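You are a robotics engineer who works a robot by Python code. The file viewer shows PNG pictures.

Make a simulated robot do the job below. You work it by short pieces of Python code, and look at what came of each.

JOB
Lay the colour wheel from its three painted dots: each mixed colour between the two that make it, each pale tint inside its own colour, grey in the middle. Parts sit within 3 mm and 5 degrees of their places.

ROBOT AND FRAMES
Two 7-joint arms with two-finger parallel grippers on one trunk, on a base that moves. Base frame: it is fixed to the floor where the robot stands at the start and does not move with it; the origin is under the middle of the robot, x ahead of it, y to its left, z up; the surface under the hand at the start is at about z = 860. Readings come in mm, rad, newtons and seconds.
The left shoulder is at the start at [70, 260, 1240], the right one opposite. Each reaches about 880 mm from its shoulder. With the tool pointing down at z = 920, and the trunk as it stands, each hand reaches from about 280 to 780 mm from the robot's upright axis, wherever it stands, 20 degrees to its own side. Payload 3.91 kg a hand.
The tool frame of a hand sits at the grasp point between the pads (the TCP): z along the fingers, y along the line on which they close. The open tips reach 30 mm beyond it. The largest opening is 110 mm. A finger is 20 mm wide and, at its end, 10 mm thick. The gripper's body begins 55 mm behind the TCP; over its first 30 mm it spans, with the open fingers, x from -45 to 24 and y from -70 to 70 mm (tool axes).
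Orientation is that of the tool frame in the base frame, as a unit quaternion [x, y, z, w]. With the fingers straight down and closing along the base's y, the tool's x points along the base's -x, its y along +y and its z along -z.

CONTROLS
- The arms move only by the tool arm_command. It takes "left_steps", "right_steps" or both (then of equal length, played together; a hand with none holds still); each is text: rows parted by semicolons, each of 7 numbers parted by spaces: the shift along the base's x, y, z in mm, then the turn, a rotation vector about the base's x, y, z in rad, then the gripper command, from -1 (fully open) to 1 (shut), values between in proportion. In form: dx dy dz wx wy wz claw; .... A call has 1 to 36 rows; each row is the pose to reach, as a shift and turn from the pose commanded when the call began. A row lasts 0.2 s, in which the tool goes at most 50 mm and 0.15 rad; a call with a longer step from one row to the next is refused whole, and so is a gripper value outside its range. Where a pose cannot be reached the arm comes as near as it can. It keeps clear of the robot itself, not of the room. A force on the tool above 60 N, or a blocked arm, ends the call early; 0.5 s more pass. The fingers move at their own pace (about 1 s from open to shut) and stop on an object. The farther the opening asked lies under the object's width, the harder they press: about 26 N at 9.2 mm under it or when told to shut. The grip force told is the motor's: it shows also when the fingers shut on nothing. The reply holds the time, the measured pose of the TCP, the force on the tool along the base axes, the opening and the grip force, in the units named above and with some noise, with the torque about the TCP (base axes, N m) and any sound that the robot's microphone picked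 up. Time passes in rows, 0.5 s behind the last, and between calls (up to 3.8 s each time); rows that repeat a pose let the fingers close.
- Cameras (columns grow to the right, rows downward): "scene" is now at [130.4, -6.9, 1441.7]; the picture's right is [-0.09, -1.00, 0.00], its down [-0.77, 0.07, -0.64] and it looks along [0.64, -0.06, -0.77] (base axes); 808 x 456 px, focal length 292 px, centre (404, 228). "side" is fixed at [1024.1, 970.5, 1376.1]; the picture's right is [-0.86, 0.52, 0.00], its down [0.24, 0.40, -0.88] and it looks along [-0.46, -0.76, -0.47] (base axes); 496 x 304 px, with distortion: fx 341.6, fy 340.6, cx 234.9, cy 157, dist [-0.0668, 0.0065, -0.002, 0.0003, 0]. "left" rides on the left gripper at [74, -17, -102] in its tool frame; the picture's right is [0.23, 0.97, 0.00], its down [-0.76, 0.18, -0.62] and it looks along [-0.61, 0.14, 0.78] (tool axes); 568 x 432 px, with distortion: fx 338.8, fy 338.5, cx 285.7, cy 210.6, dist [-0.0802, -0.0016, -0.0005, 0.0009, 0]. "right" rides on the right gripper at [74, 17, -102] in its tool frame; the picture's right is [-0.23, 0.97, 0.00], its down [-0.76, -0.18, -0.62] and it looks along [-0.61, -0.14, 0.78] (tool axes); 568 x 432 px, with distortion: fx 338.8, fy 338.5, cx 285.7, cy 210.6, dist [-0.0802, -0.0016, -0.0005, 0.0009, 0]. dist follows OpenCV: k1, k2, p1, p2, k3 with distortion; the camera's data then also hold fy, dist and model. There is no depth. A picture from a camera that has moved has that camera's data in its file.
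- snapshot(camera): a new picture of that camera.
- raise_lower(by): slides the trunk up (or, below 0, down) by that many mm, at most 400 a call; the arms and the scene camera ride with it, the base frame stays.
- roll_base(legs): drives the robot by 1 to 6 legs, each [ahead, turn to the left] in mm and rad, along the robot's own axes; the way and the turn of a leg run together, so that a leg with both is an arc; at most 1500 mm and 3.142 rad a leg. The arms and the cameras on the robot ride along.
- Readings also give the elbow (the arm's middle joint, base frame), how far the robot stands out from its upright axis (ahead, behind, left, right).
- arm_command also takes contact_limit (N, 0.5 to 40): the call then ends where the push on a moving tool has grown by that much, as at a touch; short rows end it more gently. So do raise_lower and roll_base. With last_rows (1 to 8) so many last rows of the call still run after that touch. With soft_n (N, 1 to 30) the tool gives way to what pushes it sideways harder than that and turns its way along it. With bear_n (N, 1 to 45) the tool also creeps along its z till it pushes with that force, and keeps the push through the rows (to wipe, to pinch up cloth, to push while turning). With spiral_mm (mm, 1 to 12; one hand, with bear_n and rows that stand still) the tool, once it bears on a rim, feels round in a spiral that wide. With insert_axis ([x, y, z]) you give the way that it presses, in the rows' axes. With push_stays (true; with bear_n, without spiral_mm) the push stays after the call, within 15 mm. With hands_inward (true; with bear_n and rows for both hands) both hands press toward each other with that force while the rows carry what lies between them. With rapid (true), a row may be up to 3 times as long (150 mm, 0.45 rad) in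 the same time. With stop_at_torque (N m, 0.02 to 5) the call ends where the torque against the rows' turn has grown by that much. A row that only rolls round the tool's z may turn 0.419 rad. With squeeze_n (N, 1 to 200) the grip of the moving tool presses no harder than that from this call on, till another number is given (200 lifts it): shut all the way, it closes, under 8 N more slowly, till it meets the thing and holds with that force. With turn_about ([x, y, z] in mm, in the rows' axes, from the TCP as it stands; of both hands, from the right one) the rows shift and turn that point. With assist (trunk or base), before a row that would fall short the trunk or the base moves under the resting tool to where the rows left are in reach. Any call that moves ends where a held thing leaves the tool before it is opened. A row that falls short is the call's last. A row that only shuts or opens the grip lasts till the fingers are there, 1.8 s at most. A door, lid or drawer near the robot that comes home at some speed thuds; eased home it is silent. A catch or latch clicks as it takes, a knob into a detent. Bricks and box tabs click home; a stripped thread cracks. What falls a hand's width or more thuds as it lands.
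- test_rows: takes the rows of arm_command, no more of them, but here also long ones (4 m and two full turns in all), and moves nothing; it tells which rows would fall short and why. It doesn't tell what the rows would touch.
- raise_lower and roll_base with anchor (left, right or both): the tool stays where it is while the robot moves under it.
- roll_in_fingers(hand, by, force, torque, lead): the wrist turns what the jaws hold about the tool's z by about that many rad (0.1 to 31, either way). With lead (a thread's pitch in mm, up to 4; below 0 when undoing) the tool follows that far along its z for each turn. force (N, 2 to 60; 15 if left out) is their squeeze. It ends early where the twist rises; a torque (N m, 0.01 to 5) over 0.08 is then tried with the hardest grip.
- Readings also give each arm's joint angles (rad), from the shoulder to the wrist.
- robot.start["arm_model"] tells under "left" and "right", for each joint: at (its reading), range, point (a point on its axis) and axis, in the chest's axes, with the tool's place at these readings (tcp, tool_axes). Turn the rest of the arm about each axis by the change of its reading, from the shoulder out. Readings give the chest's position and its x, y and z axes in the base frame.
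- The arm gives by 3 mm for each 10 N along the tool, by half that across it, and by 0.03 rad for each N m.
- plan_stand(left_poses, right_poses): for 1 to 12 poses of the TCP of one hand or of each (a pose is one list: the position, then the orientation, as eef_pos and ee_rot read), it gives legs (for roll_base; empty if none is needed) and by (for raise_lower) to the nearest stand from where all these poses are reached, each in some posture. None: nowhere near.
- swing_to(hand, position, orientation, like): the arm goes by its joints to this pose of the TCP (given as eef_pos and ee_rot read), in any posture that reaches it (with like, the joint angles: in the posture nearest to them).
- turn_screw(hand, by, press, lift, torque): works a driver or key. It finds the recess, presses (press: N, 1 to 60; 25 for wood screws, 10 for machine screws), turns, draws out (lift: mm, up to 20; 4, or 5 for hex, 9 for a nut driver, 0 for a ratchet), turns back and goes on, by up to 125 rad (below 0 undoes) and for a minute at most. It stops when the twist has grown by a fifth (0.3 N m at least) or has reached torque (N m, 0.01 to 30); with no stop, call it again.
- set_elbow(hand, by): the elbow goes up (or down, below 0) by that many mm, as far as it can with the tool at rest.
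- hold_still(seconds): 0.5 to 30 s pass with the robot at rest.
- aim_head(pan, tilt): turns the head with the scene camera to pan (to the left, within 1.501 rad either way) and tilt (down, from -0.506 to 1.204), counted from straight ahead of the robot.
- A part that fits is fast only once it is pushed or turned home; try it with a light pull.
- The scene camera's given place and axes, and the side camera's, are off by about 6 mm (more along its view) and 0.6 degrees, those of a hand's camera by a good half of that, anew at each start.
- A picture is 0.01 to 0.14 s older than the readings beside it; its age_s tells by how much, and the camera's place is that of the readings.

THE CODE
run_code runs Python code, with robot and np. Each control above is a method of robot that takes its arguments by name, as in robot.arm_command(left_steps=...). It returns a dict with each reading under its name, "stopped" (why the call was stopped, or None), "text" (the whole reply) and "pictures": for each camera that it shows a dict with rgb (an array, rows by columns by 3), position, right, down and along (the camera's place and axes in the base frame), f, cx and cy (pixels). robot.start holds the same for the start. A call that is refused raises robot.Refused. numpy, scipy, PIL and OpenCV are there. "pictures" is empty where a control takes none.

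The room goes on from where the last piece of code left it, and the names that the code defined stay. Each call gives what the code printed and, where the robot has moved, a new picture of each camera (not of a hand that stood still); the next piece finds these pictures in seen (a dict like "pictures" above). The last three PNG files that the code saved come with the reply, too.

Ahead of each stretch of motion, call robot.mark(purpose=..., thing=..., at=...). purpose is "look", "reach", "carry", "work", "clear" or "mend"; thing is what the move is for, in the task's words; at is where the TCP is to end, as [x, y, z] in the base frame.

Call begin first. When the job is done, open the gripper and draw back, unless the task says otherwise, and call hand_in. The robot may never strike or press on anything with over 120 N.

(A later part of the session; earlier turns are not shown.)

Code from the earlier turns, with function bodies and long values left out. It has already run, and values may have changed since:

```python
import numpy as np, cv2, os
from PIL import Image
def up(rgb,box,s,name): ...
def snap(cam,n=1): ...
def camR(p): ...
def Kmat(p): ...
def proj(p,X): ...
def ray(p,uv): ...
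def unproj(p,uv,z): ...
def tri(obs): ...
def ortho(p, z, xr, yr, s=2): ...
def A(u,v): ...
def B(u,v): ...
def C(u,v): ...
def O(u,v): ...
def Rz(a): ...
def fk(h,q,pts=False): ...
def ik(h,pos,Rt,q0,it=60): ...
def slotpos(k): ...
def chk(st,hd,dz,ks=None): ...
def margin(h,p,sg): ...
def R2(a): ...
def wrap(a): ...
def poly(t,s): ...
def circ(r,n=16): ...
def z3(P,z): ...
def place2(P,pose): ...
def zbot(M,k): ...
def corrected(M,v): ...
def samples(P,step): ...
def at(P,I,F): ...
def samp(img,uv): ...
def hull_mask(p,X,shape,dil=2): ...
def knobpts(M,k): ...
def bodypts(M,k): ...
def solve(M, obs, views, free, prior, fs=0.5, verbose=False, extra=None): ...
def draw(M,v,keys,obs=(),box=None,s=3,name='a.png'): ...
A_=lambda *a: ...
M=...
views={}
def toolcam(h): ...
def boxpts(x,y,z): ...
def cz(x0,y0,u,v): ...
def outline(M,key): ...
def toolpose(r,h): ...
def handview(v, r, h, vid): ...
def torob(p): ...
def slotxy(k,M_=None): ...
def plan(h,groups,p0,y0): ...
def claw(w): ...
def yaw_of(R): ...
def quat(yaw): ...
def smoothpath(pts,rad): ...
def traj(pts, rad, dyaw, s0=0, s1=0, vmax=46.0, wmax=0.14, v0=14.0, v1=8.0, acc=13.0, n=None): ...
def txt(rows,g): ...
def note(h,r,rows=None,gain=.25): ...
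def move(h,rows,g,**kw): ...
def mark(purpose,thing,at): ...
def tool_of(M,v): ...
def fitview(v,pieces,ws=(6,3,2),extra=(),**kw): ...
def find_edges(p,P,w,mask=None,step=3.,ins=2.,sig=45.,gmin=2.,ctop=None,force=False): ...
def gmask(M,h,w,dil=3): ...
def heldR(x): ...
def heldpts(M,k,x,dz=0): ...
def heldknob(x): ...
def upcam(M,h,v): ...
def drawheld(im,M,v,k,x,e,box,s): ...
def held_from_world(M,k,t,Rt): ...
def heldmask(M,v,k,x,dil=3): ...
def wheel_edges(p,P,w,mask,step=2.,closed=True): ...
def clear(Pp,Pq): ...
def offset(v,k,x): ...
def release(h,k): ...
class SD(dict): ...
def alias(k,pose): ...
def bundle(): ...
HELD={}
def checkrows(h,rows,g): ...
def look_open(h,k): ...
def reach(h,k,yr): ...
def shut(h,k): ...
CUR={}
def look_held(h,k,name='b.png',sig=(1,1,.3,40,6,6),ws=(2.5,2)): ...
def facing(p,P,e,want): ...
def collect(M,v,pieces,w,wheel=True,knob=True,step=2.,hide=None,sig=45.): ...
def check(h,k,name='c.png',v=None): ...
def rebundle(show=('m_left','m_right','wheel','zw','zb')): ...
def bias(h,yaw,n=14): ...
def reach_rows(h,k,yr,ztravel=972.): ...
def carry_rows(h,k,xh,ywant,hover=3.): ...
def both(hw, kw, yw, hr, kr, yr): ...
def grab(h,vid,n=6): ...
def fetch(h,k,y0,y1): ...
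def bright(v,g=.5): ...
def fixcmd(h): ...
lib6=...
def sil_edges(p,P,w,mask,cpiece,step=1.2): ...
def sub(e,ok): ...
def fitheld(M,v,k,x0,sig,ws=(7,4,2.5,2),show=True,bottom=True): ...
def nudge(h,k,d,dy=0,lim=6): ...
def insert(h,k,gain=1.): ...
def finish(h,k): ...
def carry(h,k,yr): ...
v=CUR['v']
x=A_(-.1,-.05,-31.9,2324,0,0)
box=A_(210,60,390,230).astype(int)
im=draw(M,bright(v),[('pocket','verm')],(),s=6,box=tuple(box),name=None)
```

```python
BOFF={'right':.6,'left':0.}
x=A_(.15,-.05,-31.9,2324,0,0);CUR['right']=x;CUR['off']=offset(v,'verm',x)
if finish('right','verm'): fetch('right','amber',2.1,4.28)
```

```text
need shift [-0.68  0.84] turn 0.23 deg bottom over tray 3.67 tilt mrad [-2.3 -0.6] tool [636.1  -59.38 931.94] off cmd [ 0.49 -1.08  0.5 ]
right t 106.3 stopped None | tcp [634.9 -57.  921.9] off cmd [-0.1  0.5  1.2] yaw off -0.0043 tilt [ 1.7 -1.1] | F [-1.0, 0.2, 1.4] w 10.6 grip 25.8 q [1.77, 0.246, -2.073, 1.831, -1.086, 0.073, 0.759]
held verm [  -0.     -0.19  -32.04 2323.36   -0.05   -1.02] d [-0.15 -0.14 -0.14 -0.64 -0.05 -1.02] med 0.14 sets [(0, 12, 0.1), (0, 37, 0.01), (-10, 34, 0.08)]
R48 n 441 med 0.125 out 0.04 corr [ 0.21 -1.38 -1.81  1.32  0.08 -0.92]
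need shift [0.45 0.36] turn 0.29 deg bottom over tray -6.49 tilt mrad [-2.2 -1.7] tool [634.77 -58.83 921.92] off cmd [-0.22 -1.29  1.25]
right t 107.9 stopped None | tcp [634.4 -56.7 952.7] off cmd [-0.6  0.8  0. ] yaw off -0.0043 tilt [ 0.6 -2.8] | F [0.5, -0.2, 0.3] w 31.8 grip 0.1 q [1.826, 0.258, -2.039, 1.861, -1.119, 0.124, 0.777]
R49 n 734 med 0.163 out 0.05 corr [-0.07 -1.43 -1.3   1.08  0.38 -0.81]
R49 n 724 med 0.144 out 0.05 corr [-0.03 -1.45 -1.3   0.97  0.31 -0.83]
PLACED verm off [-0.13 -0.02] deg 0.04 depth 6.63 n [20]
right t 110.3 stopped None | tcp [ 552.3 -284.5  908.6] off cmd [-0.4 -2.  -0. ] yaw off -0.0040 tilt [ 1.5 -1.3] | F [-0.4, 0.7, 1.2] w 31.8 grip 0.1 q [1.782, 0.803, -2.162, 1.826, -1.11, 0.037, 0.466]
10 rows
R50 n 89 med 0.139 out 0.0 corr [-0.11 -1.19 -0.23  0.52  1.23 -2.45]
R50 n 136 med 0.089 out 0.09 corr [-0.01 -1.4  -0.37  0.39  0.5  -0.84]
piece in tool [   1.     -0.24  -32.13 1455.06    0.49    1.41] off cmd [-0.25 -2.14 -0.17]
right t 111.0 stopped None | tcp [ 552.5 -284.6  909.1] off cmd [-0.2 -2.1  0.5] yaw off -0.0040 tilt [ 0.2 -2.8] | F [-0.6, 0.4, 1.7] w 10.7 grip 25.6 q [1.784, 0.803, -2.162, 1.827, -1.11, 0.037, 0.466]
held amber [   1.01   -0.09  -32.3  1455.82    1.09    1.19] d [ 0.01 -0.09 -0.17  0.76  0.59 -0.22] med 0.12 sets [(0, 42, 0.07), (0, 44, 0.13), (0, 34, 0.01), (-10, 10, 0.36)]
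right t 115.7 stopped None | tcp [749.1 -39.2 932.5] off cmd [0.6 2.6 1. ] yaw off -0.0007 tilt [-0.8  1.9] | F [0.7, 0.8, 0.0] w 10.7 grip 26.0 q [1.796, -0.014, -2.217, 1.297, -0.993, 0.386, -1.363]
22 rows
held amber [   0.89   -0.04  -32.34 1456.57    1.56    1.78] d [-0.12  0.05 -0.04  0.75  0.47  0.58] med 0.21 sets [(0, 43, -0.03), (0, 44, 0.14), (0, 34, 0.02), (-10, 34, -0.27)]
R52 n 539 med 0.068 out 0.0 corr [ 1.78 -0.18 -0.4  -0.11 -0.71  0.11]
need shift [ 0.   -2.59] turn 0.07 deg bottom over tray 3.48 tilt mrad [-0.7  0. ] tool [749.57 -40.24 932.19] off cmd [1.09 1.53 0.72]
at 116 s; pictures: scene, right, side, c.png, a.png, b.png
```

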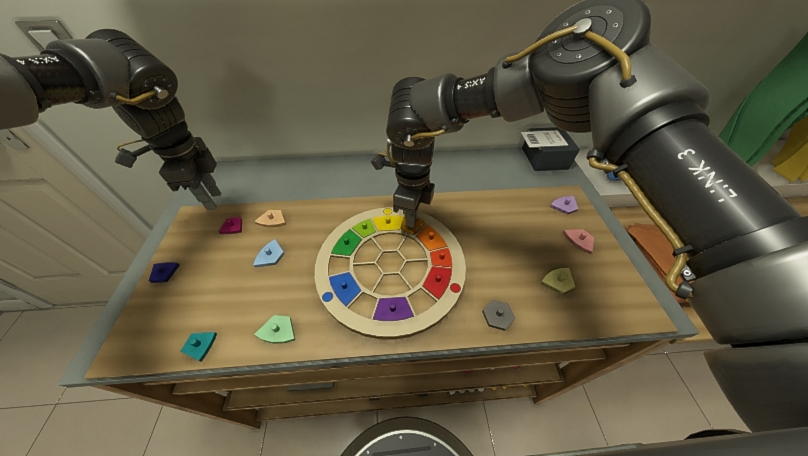

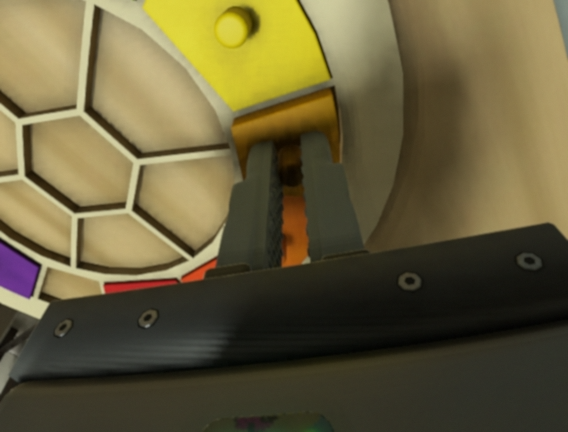

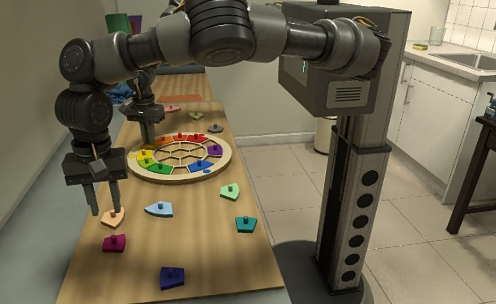

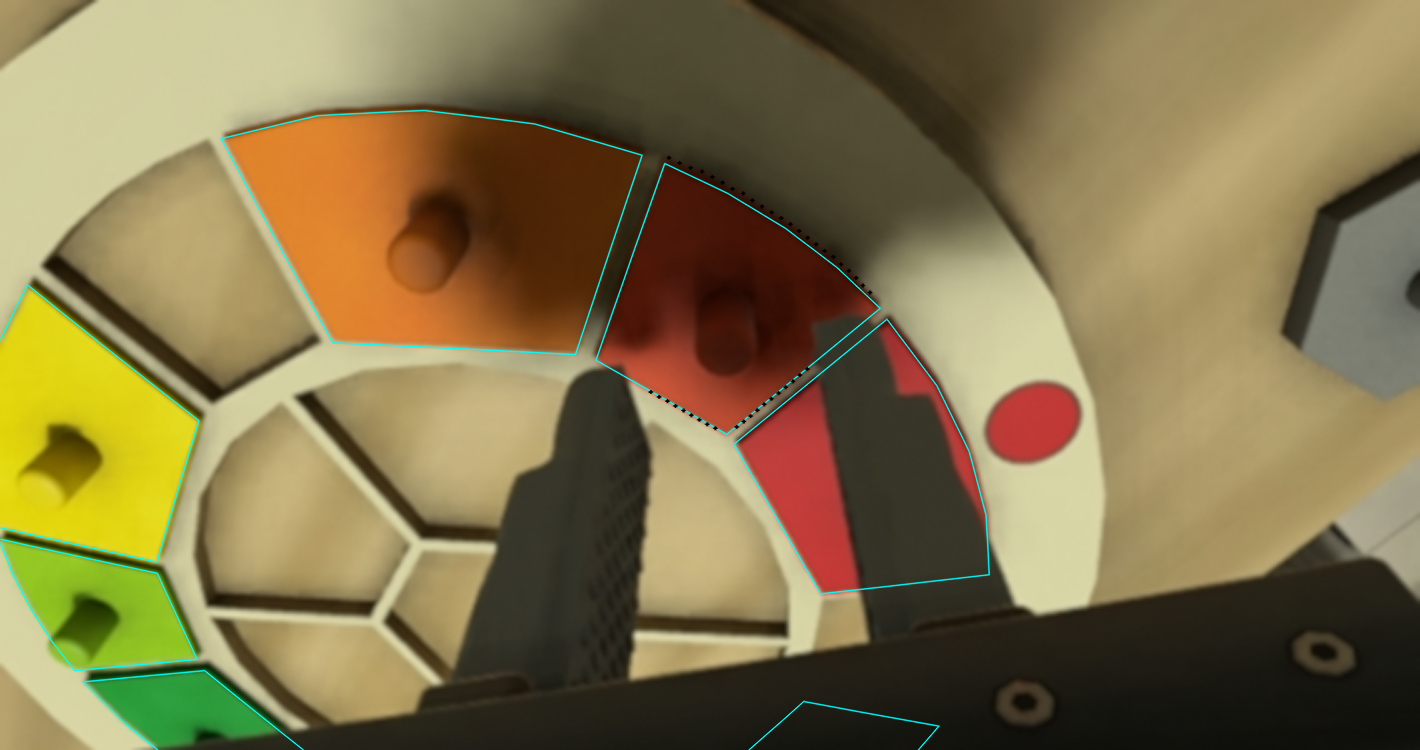

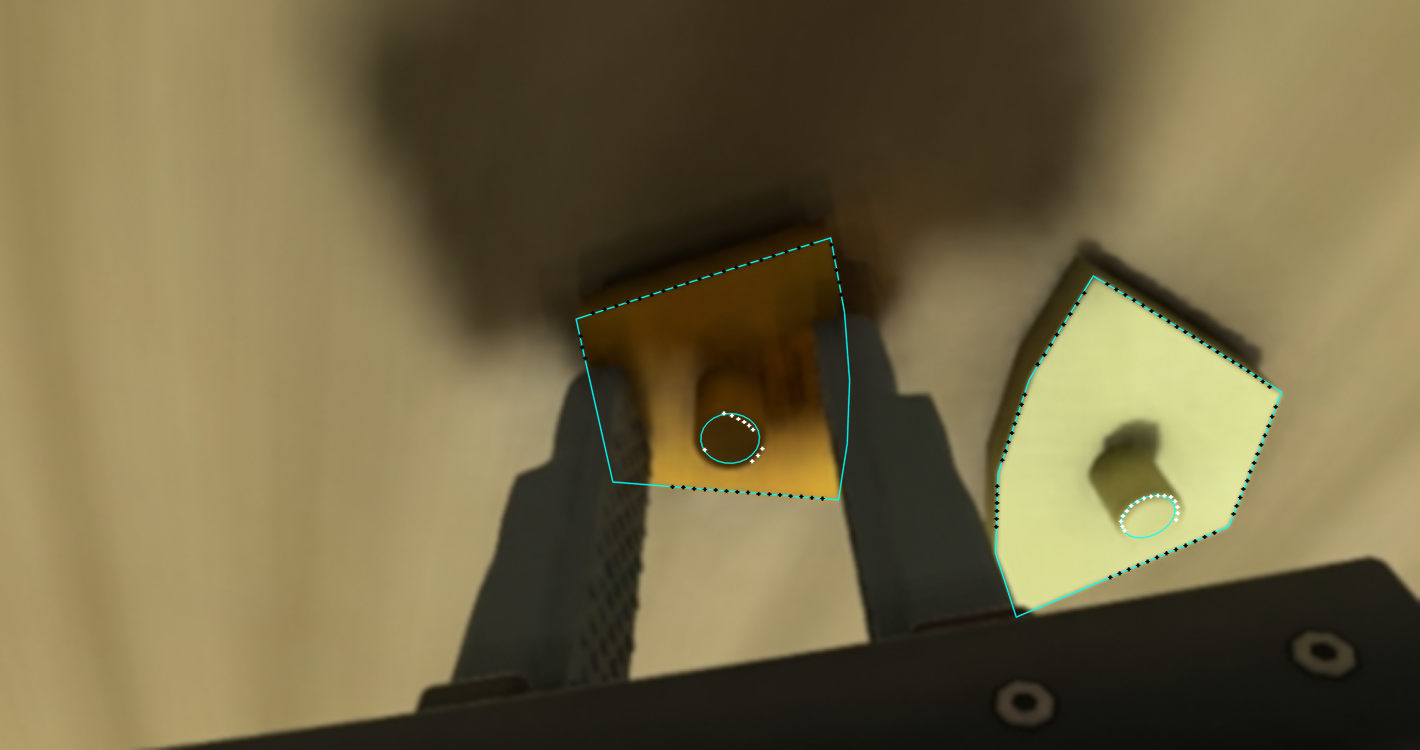

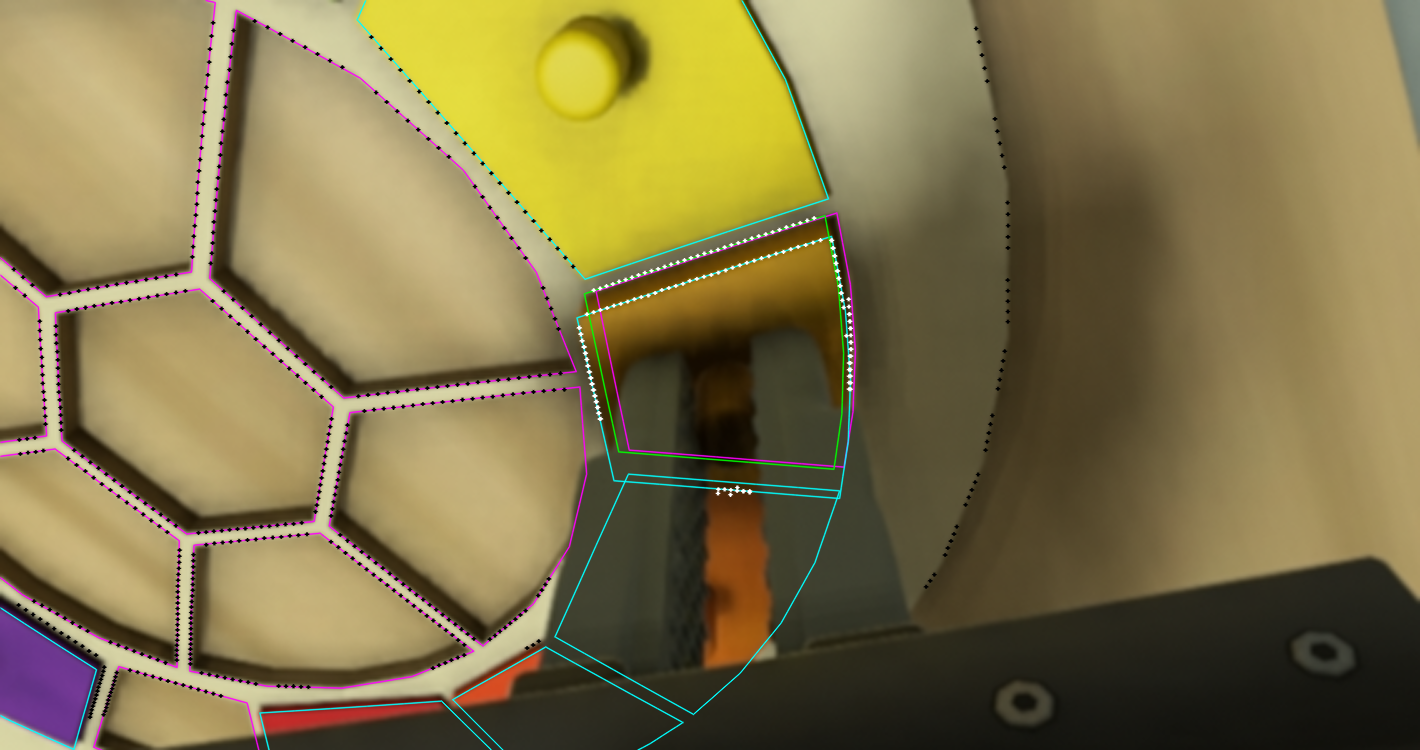

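```python
def approach(h,k,gain,to=1.3):
    d,dy,hz=CUR['off'];HELD[h]=CUR[h];d=d*gain
    rows=np.array([np.r_[d*.7,-(hz-to)*.5,0,0,dy],np.r_[d,-(hz-to),0,0,dy]])
    r=move(h,rows,1,contact_limit=6);look_held(h,k,sig=(.2,.2,.2,8,5,5))
    if r['stopped']: fixcmd(h)
approach('right','amber',.7)
```

```text
right t 116.6 stopped None | tcp [747.6 -42.5 930. ] off cmd [-0.9  1.1  0.7] yaw off -0.0038 tilt [1.9 0.7] | F [0.2, -0.1, 0.1] w 10.7 grip 26.3 q [1.792, -0.01, -2.22, 1.295, -0.99, 0.382, -1.365]
held amber [   0.96   -0.1   -32.37 1457.09    2.35    1.24] d [ 0.07 -0.06 -0.04  0.52  0.79 -0.54] med 0.15 sets [(0, 44, 0.1), (0, 44, 0.2), (0, 34, -0.0), (-10, 30, 0.23)]
R53 n 546 med 0.074 out 0.0 corr [ 1.72 -1.46 -0.37  0.18 -0.13  0.55]
need shift [ 0.49 -0.07] turn 0.12 deg bottom over tray 0.62 tilt mrad [-1.4 -0.4] tool [749.15 -42.81 929.36] off cmd [0.67 0.78 0.08]
at 117 s; pictures: scene, side, b.png
```

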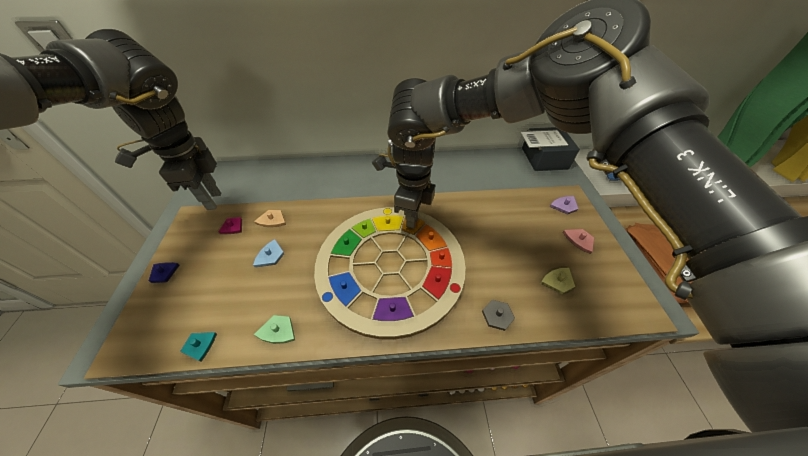

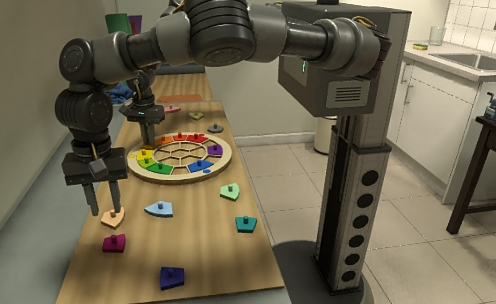

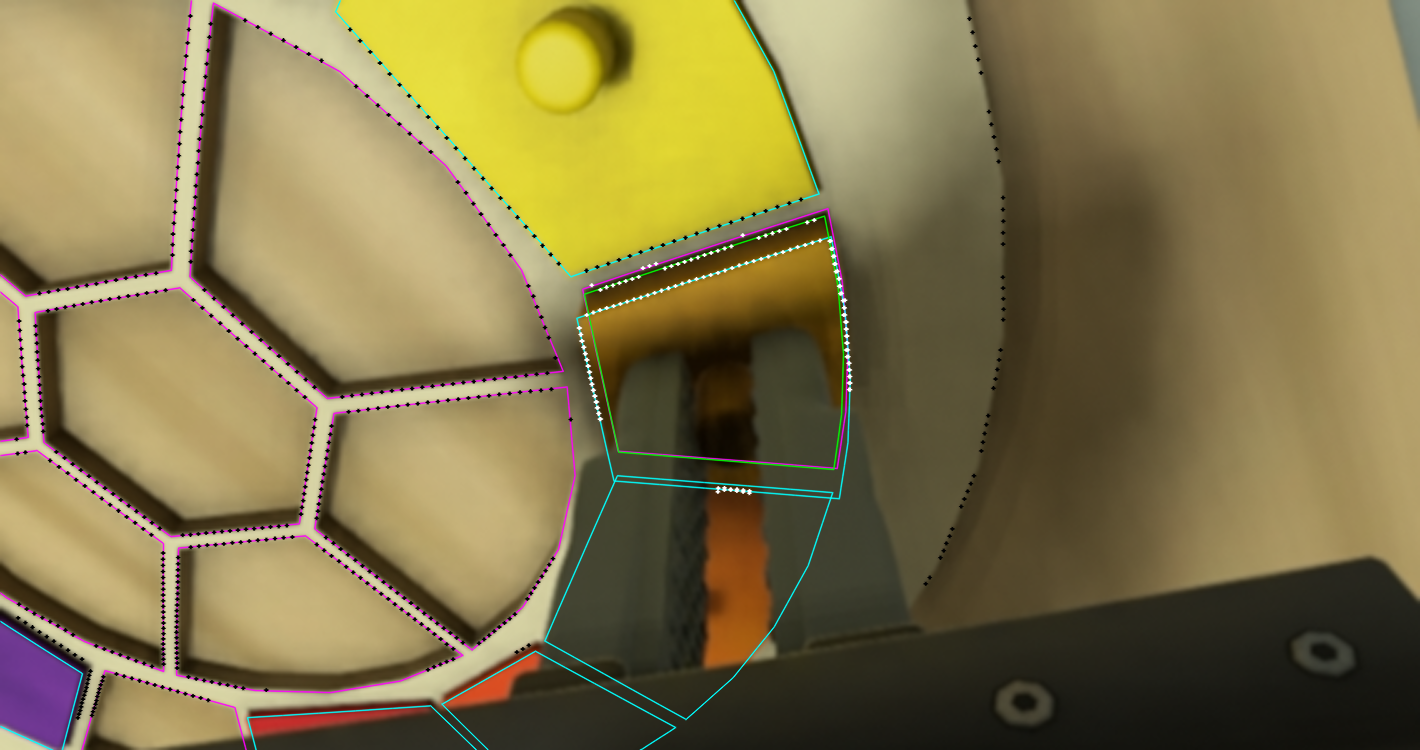

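```python
if finish('right','amber'): both('right','lilac',4.28,'left','magenta',-1.5)
```

```text
right t 118.3 stopped None | tcp [748.  -43.8 922. ] off cmd [-0.9 -0.2  0.4] yaw off -0.0060 tilt [-0.7  1.9] | F [0.4, -0.7, -0.4] w 10.7 grip 26.3 q [1.778, -0.016, -2.225, 1.283, -0.984, 0.379, -1.37]
held amber [   0.99   -0.12  -32.5  1458.78    4.79    3.39] d [ 0.03 -0.02 -0.12  1.69  2.44  2.15] med 0.09 sets [(0, 38, -0.02), (0, 44, 0.2), (0, 34, 0.0)]
R54 n 474 med 0.081 out 0.0 corr [ 1.48 -1.21 -1.55  0.46 -0.14 -1.11]
need shift [-0.21  0.1 ] turn -0.01 deg bottom over tray -6.48 tilt mrad [-3.1  0.8] tool [749.92 -42.93 922.39] off cmd [1.   0.71 0.82]
right t 119.9 stopped None | tcp [748.3 -43.6 954.2] off cmd [-0.6  0.   0.6] yaw off 0.0003 tilt [1.9 0.8] | F [-0.3, 0.3, 0.6] w 31.9 grip 0.0 q [1.836, -0.003, -2.203, 1.314, -1.012, 0.412, -1.374]
R55 n 739 med 0.085 out 0.0 corr [ 0.68 -1.03 -1.07  0.61  0.68 -0.43]
R55 n 739 med 0.085 out 0.0 corr [ 0.67 -1.04 -1.07  0.56  0.73 -0.41]
PLACED amber off [-0.04  0.11] deg 0.13 depth 6.99 n [28]
13 rows every row is in reach
right t 123.0 stopped None | tcp [ 636.7 -446.7  990. ] off cmd [-2.8  1.2  0. ] yaw off -0.0005 tilt [ 2.6 -1.1] | F [0.2, 0.1, -0.8] w 31.9 grip 0.0 q [1.85, 0.578, -2.372, 0.915, -1.178, 0.572, -2.349]
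left t 123.0 stopped None | tcp [962.1 352.6 908.8] off cmd [ 1.5  1.3 -0.2] yaw off 0.0018 tilt [0. 0.] | F [0.5, -0.5, 0.0] w 32.4 grip 0.0 q [1.677, 0.49, -2.185, 1.011, -1.127, 0.37, 0.644]
L56 n 47 med 0.101 out 0.0 corr [-0.39 -0.16  1.68  0.23  0.12 -0.27]
L56 n 53 med 0.074 out 0.08 corr [-0.27 -0.24  0.59  0.16 -0.05  0.03]
piece in tool [    0.49     0.75   -32.02 -1631.21     0.66    -0.16] off cmd [ 0.7   1.06 -0.67]
at 123 s; pictures: scene, right, left, side, b.png, c.png, a.png
```

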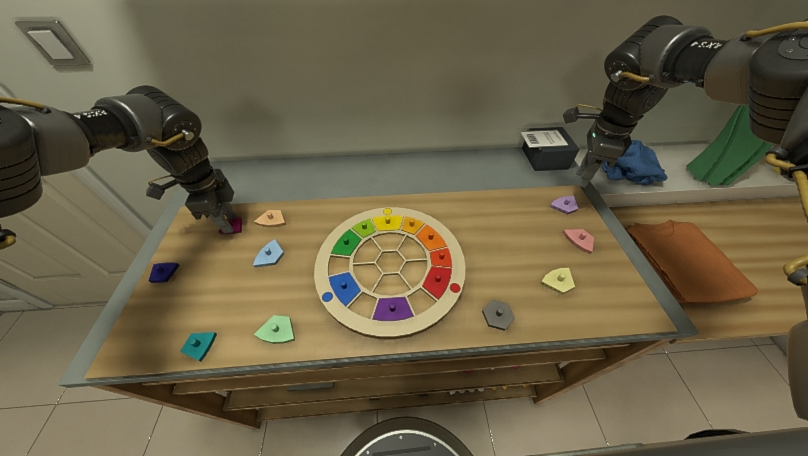

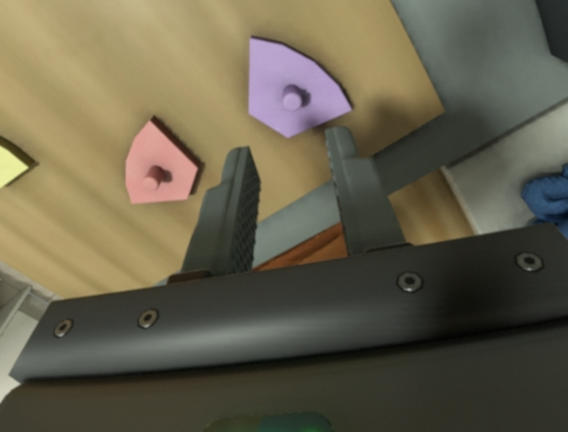

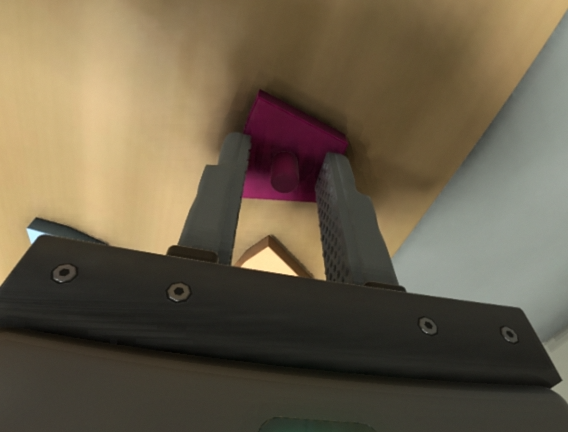

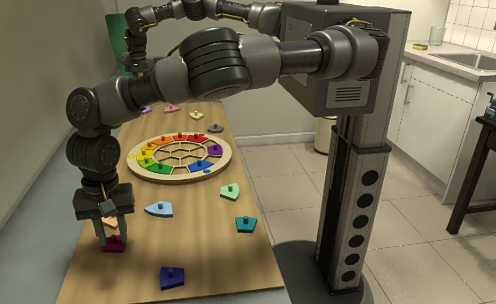

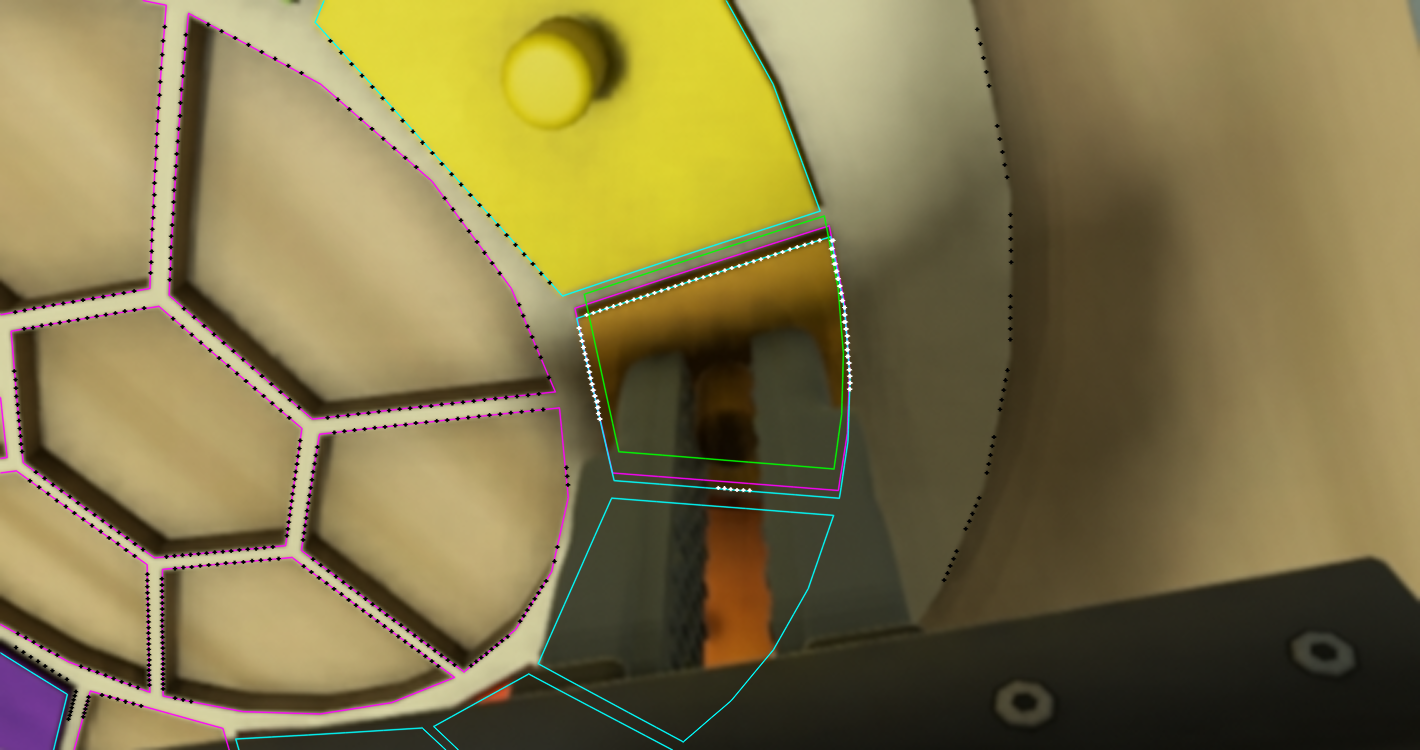

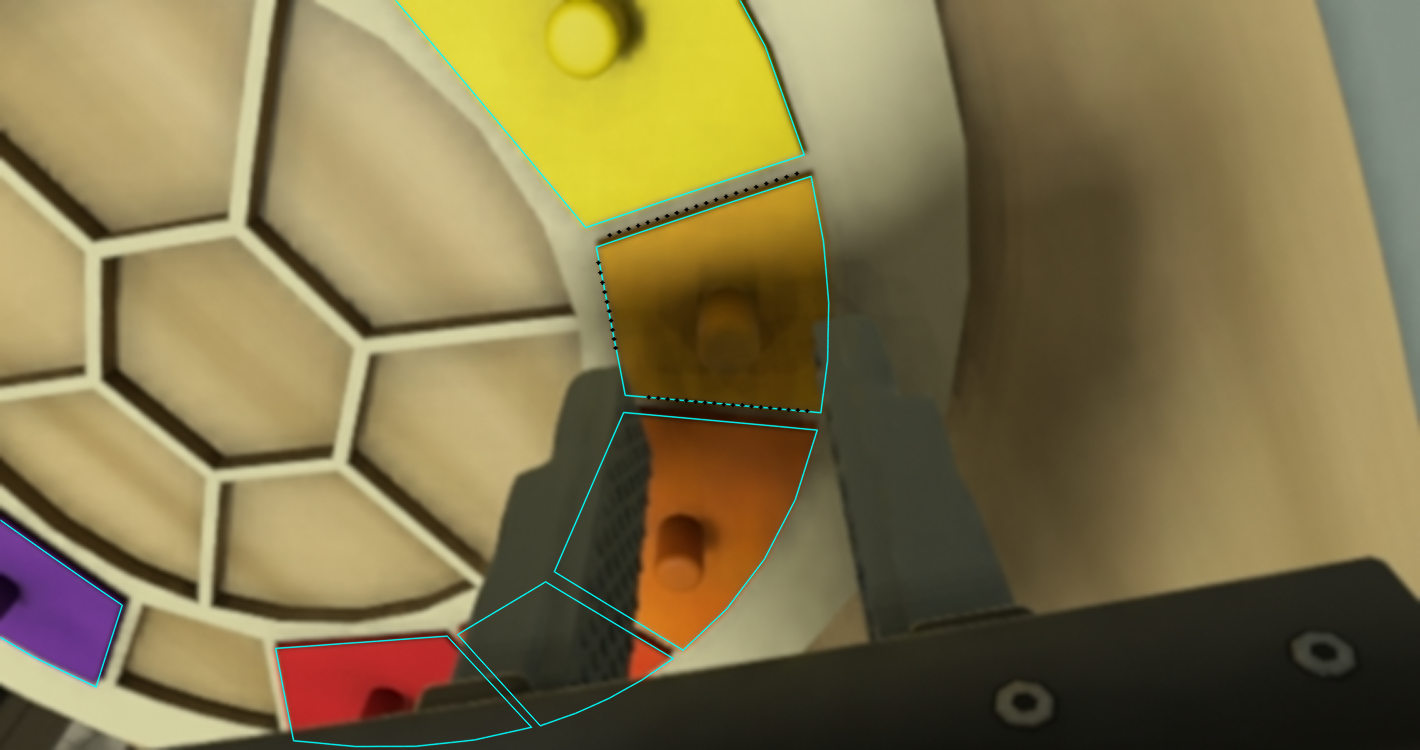

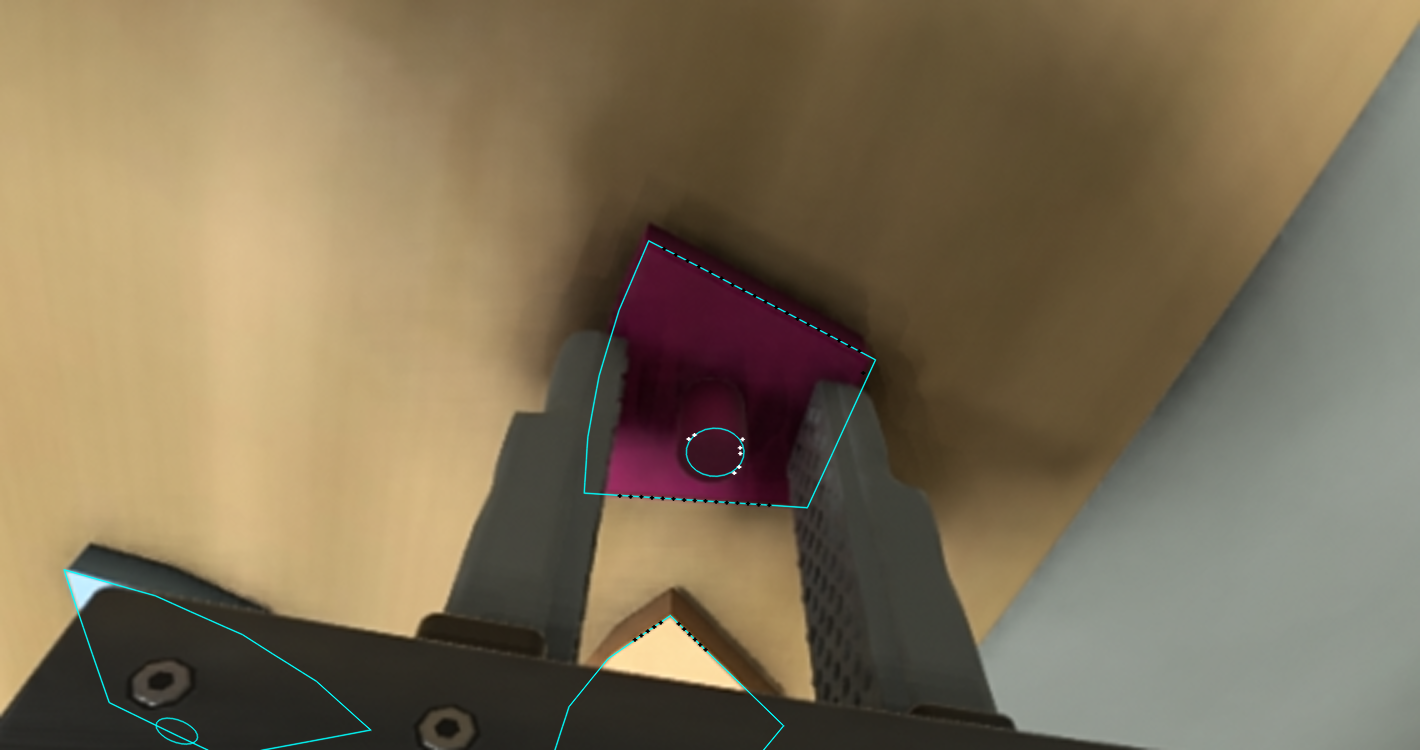

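```python
shut('left','magenta');carry('left','magenta',-1.0)
def zoom(h,k,name='a.png'):
    v=CUR['v'];box=A_(195,50,385,230).astype(int)
    a=draw(M,bright(v),[],(),s=4,box=tuple(box),name=None)
    im=draw(M,bright(v),[('pocket',k)],(),s=4,box=tuple(box),name=None);drawheld(im,M,v,k,CUR[h],dict(uv=np.zeros((1,2))),box,4);Image.fromarray(np.hstack([a,im])).save(name)
zoom('left','magenta')
```

```text
left t 123.7 stopped None | tcp [962.3 352.6 908.7] off cmd [ 1.7  1.3 -0.3] yaw off 0.0018 tilt [1.6 1.2] | F [-0.3, 0.7, 0.8] w 10.5 grip 25.9 q [1.677, 0.49, -2.185, 1.009, -1.127, 0.372, 0.644]
held magenta [    0.66     0.08   -32.1  -1635.71     0.22    -3.4 ] d [ 0.17  0.08 -0.08 -4.5  -0.44 -3.24] med 0.25 sets [(0, 23, -0.0), (0, 23, -0.04), (0, 34, -0.11), (-10, 54, 1.28)]
left t 127.6 stopped None | tcp [566.   33.2 933.5] off cmd [0.3 0.7 1.8] yaw off -0.0017 tilt [2.5 3.1] | F [0.5, 0.5, 0.0] w 10.5 grip 25.9 q [1.74, -0.208, -1.913, 1.77, -1.169, 0.091, 2.536]
18 rows
held magenta [    1.48    -0.07   -32.01 -1634.04     0.99    -0.11] d [ 0.82 -0.15  0.09  1.67  0.78  3.29] med 0.38 sets [(0, 21, 0.2), (0, 21, 0.15), (0, 34, 0.3), (-10, 54, -0.38)]
L58 n 614 med 0.075 out 0.0 corr [ 1.04 -0.53  0.29 -0.35  0.83 -0.16]
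need shift [-0.39  0.27] turn -0.09 deg bottom over tray 4.60 tilt mrad [ 0.1 -1.7] tool [566.1   33.48 932.98] off cmd [0.37 0.98 1.3 ]
at 128 s; pictures: scene, left, side, b.png, a.png
```

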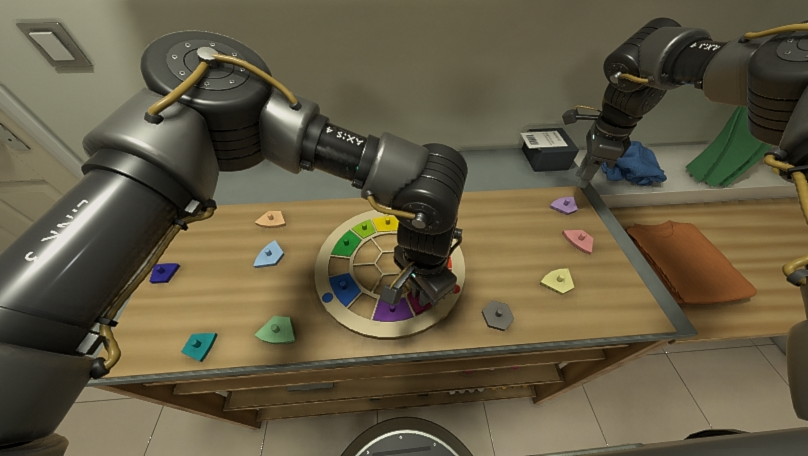

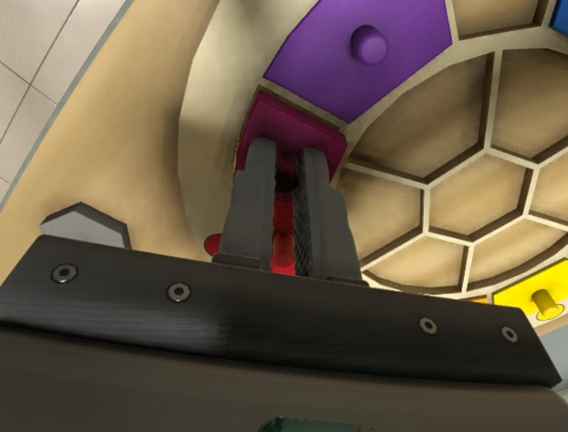

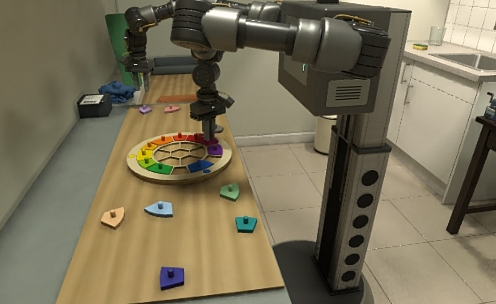

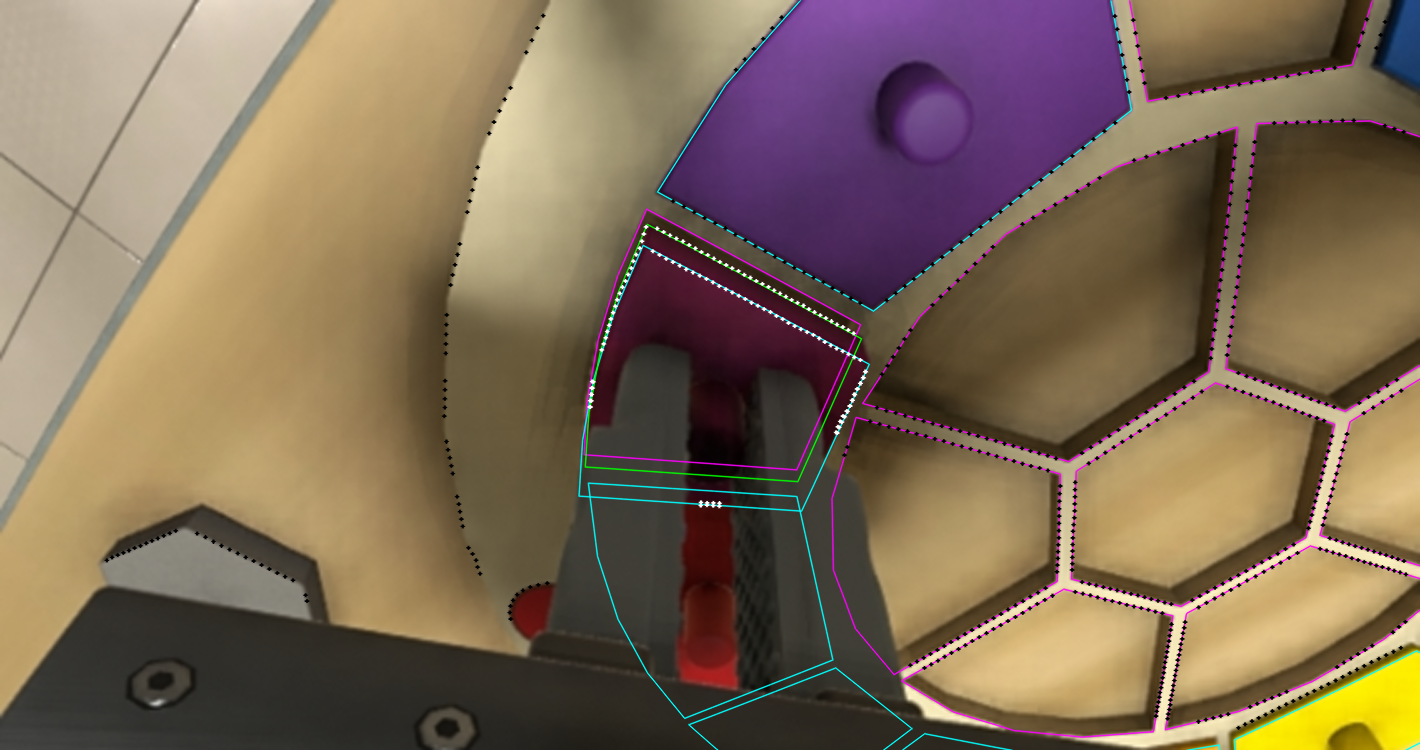

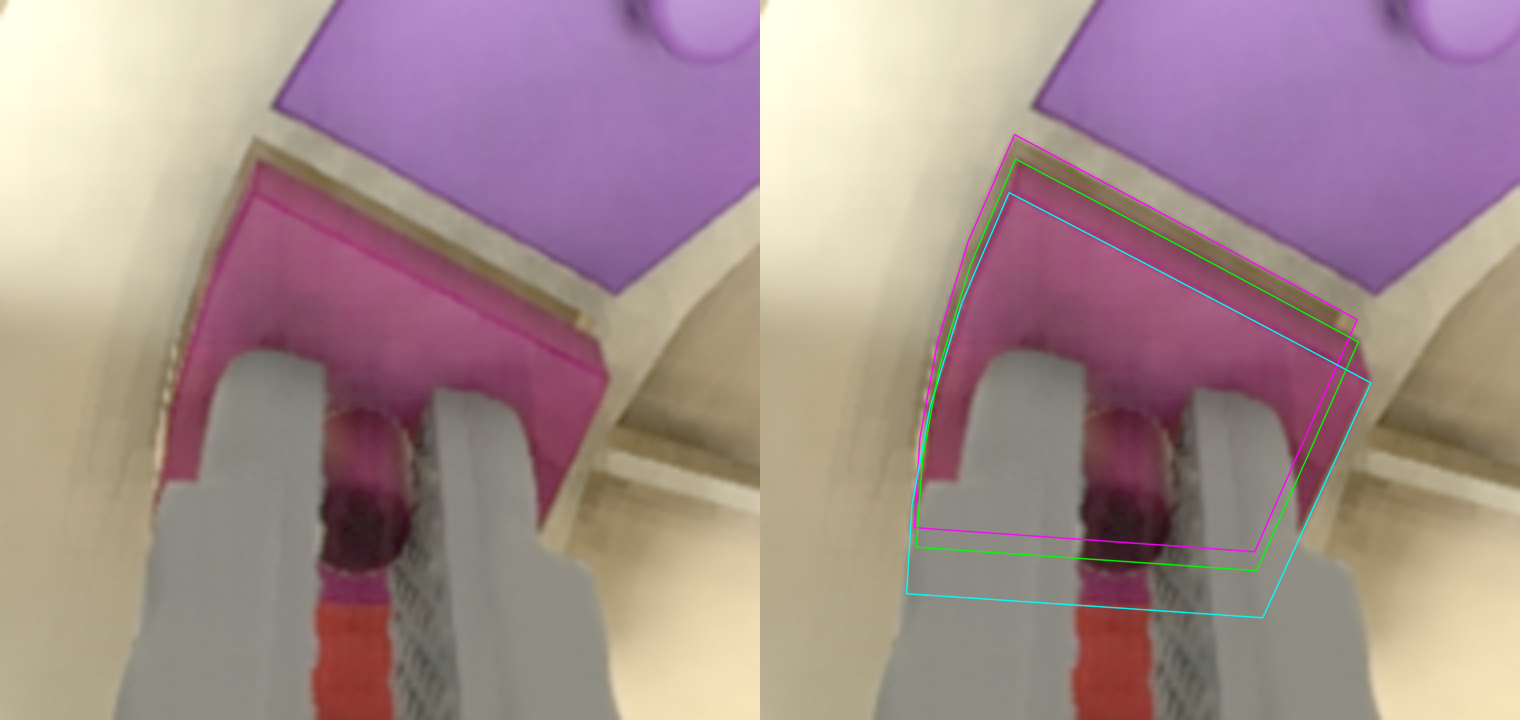

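```python
box=A_(215,75,365,215).astype(int);ims=[]
for vid in('L57','L58'):
    v=views[vid];im=draw(M,bright(v),[],(),s=6,box=tuple(box),name=None)
    for y in range(0,840,60): im[y,::6]=0
    ims.append(im)
Image.fromarray(np.hstack(ims)).save('a.png')
for vid in('L57','L58'):
    fitheld(M,views[vid],'magenta',A_(1,0,-32.1,-1635,0,0),(1,.4,.3,30,20,40),ws=(2.5,2,2),bottom=False)
```

```text
held magenta [    0.66     0.04   -32.1  -1634.25    -0.91   -11.07] d [ -0.34   0.04   0.     0.75  -0.91 -11.07] med 0.09 sets [(0, 23, 0.03), (0, 23, -0.07), (0, 34, -0.0)]
held magenta [    1.62    -0.09   -32.13 -1635.48    -2.81     6.08] d [ 0.62 -0.09 -0.03 -0.48 -2.81  6.08] med 0.14 sets [(0, 20, 0.15), (0, 20, 0.06), (0, 34, -0.0)]
at 128 s; pictures: a.png
```

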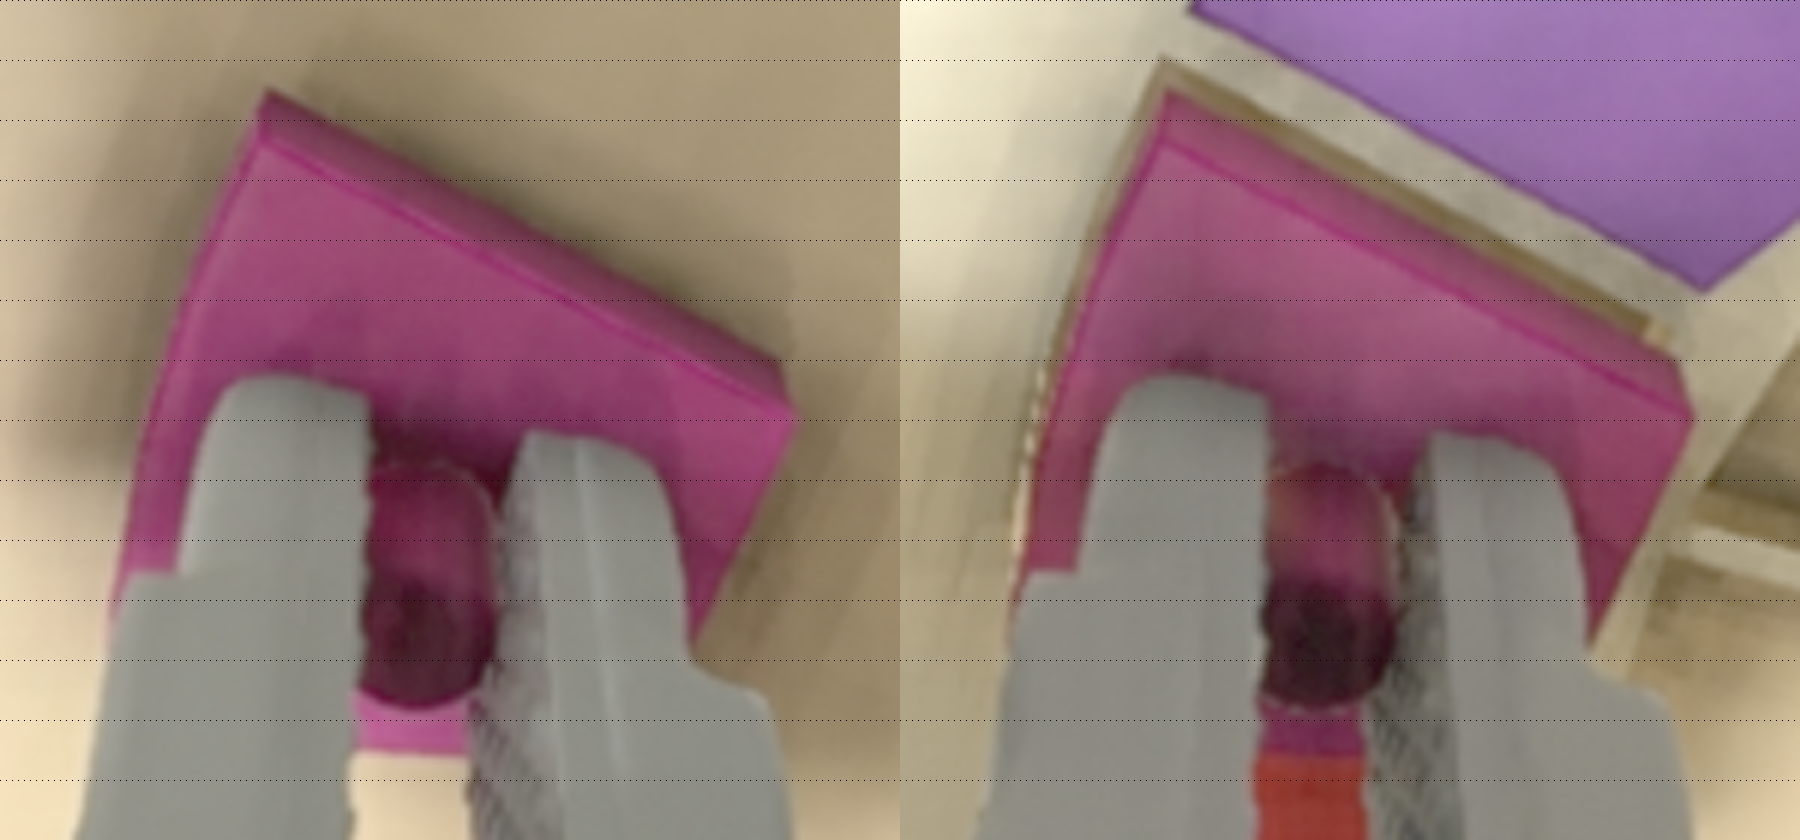

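```python
def meanfit(h,k):
    CUR[h]=(CUR[h]+HELD[h])/2;print('mean',CUR[h].round(2));CUR['off']=offset(CUR['v'],k,CUR[h])
def fetch(h,k,y0,y1):
    reach(h,k,y0);shut(h,k);carry(h,k,y1);meanfit(h,k);zoom(h,k)
meanfit('left','magenta')
if finish('left','magenta'): fetch('left','teal',-1.0,-3.9)
```

```text
mean [    1.07     0.     -32.05 -1634.88     0.61    -1.75]
need shift [-0.39 -0.13] turn -0.04 deg bottom over tray 4.55 tilt mrad [ 0.1 -0. ] tool [566.1   33.48 932.98] off cmd [0.37 0.98 1.3 ]
left t 129.7 stopped stopped in row 7 (left hand): the force on the tool changed by as much as was asked; the commanded pose now lies on the row's line, as far along as the tool got | tcp [566.5  32.9 921.7] off cmd [1.1 0.5 1.7] yaw off -0.0010 tilt [2.5 3.1] | F [-0.6, -0.5, 0.2] w 10.5 grip 26.6 q [1.717, -0.213, -1.93, 1.754, -1.162, 0.073, 2.524]
held magenta [    1.51    -0.07   -32.12 -1636.49     0.98    -2.31] d [ 0.44 -0.08 -0.07 -1.61  0.38 -0.55] med 0.22 sets [(0, 17, 0.18), (0, 20, 0.0), (0, 34, 0.03), (-10, 21, 0.56)]
L59 n 500 med 0.082 out 0.0 corr [ 0.48 -0.22 -0.07 -0.76  1.04 -0.13]
need shift [-0.58  0.72] turn 0.08 deg bottom over tray -6.63 tilt mrad [-0.1 -0. ] tool [566.29  33.07 921.86] off cmd [-0.21  0.17  0.16]
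left t 131.3 stopped None | tcp [565.   32.  953.7] off cmd [-0.4 -0.4 -0.3] yaw off -0.0010 tilt [2.5 3.1] | F [0.1, 0.4, 0.1] w 31.2 grip 0.1 q [1.773, -0.201, -1.873, 1.782, -1.196, 0.124, 2.545]
L60 n 806 med 0.098 out 0.02 corr [ 1.09 -0.47  0.35 -0.72  1.01  1.12]
L60 n 807 med 0.092 out 0.02 corr [ 1.11 -0.45  0.35 -0.69  0.96  1.03]
PLACED magenta off [0.17 0.09] deg -0.01 depth 6.08 n [25]
left t 134.4 stopped None | tcp [683.1 439.8 909. ] off cmd [ 1.1 -0.4  0. ] yaw off 0.0013 tilt [2.5 3.1] | F [1.8, 0.7, 3.5] w 31.2 grip 0.1 q [1.74, 1.023, -2.101, 2.36, -1.232, -0.204, 1.847]
14 rows
L61 n 38 med 0.114 out 0.16 corr [ 0.25 -0.29 -0.16  0.19  0.04  0.25]
L61 n 42 med 0.293 out 0.14 corr [ 0.01 -0.38  0.46  0.3   0.02  0.01]
piece in tool [  -0.95   -0.93  -32.26 -806.44    1.3    -2.93] off cmd [ 0.78 -0.36 -0.39]
left t 135.2 stopped None | tcp [683.2 439.6 909.5] off cmd [ 1.2 -0.6  0.5] yaw off 0.0013 tilt [1.  4.4] | F [-0.1, 0.5, 4.5] w 10.9 grip 25.9 q [1.742, 1.023, -2.101, 2.36, -1.234, -0.202, 1.847]
held teal [  -0.57    0.03  -32.68 -824.94    0.14   -3.12] d [  0.38   0.03  -0.42 -18.49  -1.16  -0.2 ] med 0.23 sets [(0, 23, 0.62), (0, 23, 0.28), (0, 34, 0.03), (-10, 60, 0.14)]
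left t 140.9 stopped None | tcp [723.2 155.4 933.7] off cmd [1.1 0.9 1.5] yaw off 0.0042 tilt [-4.5  0.5] | F [-0.1, 0.5, 0.5] w 10.9 grip 26.2 q [1.78, 0.222, -2.054, 1.806, -1.098, 0.098, -0.77]
27 rows
held teal [  -0.37    0.23  -32.69 -824.6    -1.4    -1.28] d [ 0.21  0.2  -0.01  0.33 -1.55  1.85] med 0.27 sets [(0, 23, 0.27), (0, 23, 0.15), (0, 25, 0.37), (-10, 60, -0.04)]
L63 n 525 med 0.118 out 0.05 corr [ 0.37 -1.32 -0.46  0.22  0.2  -0.8 ]
need shift [-0.25 -0.45] turn -0.33 deg bottom over tray 3.27 tilt mrad [-1.5  1.5] tool [723.26 153.92 932.33] off cmd [ 1.2  -0.63  0.15]
mean [  -0.47    0.13  -32.69 -824.77   -0.63   -2.2 ]
need shift [-0.37 -0.4 ] turn -0.32 deg bottom over tray 3.28 tilt mrad [-0.4  1. ] tool [723.26 153.92 932.33] off cmd [ 1.2  -0.63  0.15]
at 141 s; pictures: scene, left, side, c.png, b.png, a.png
```

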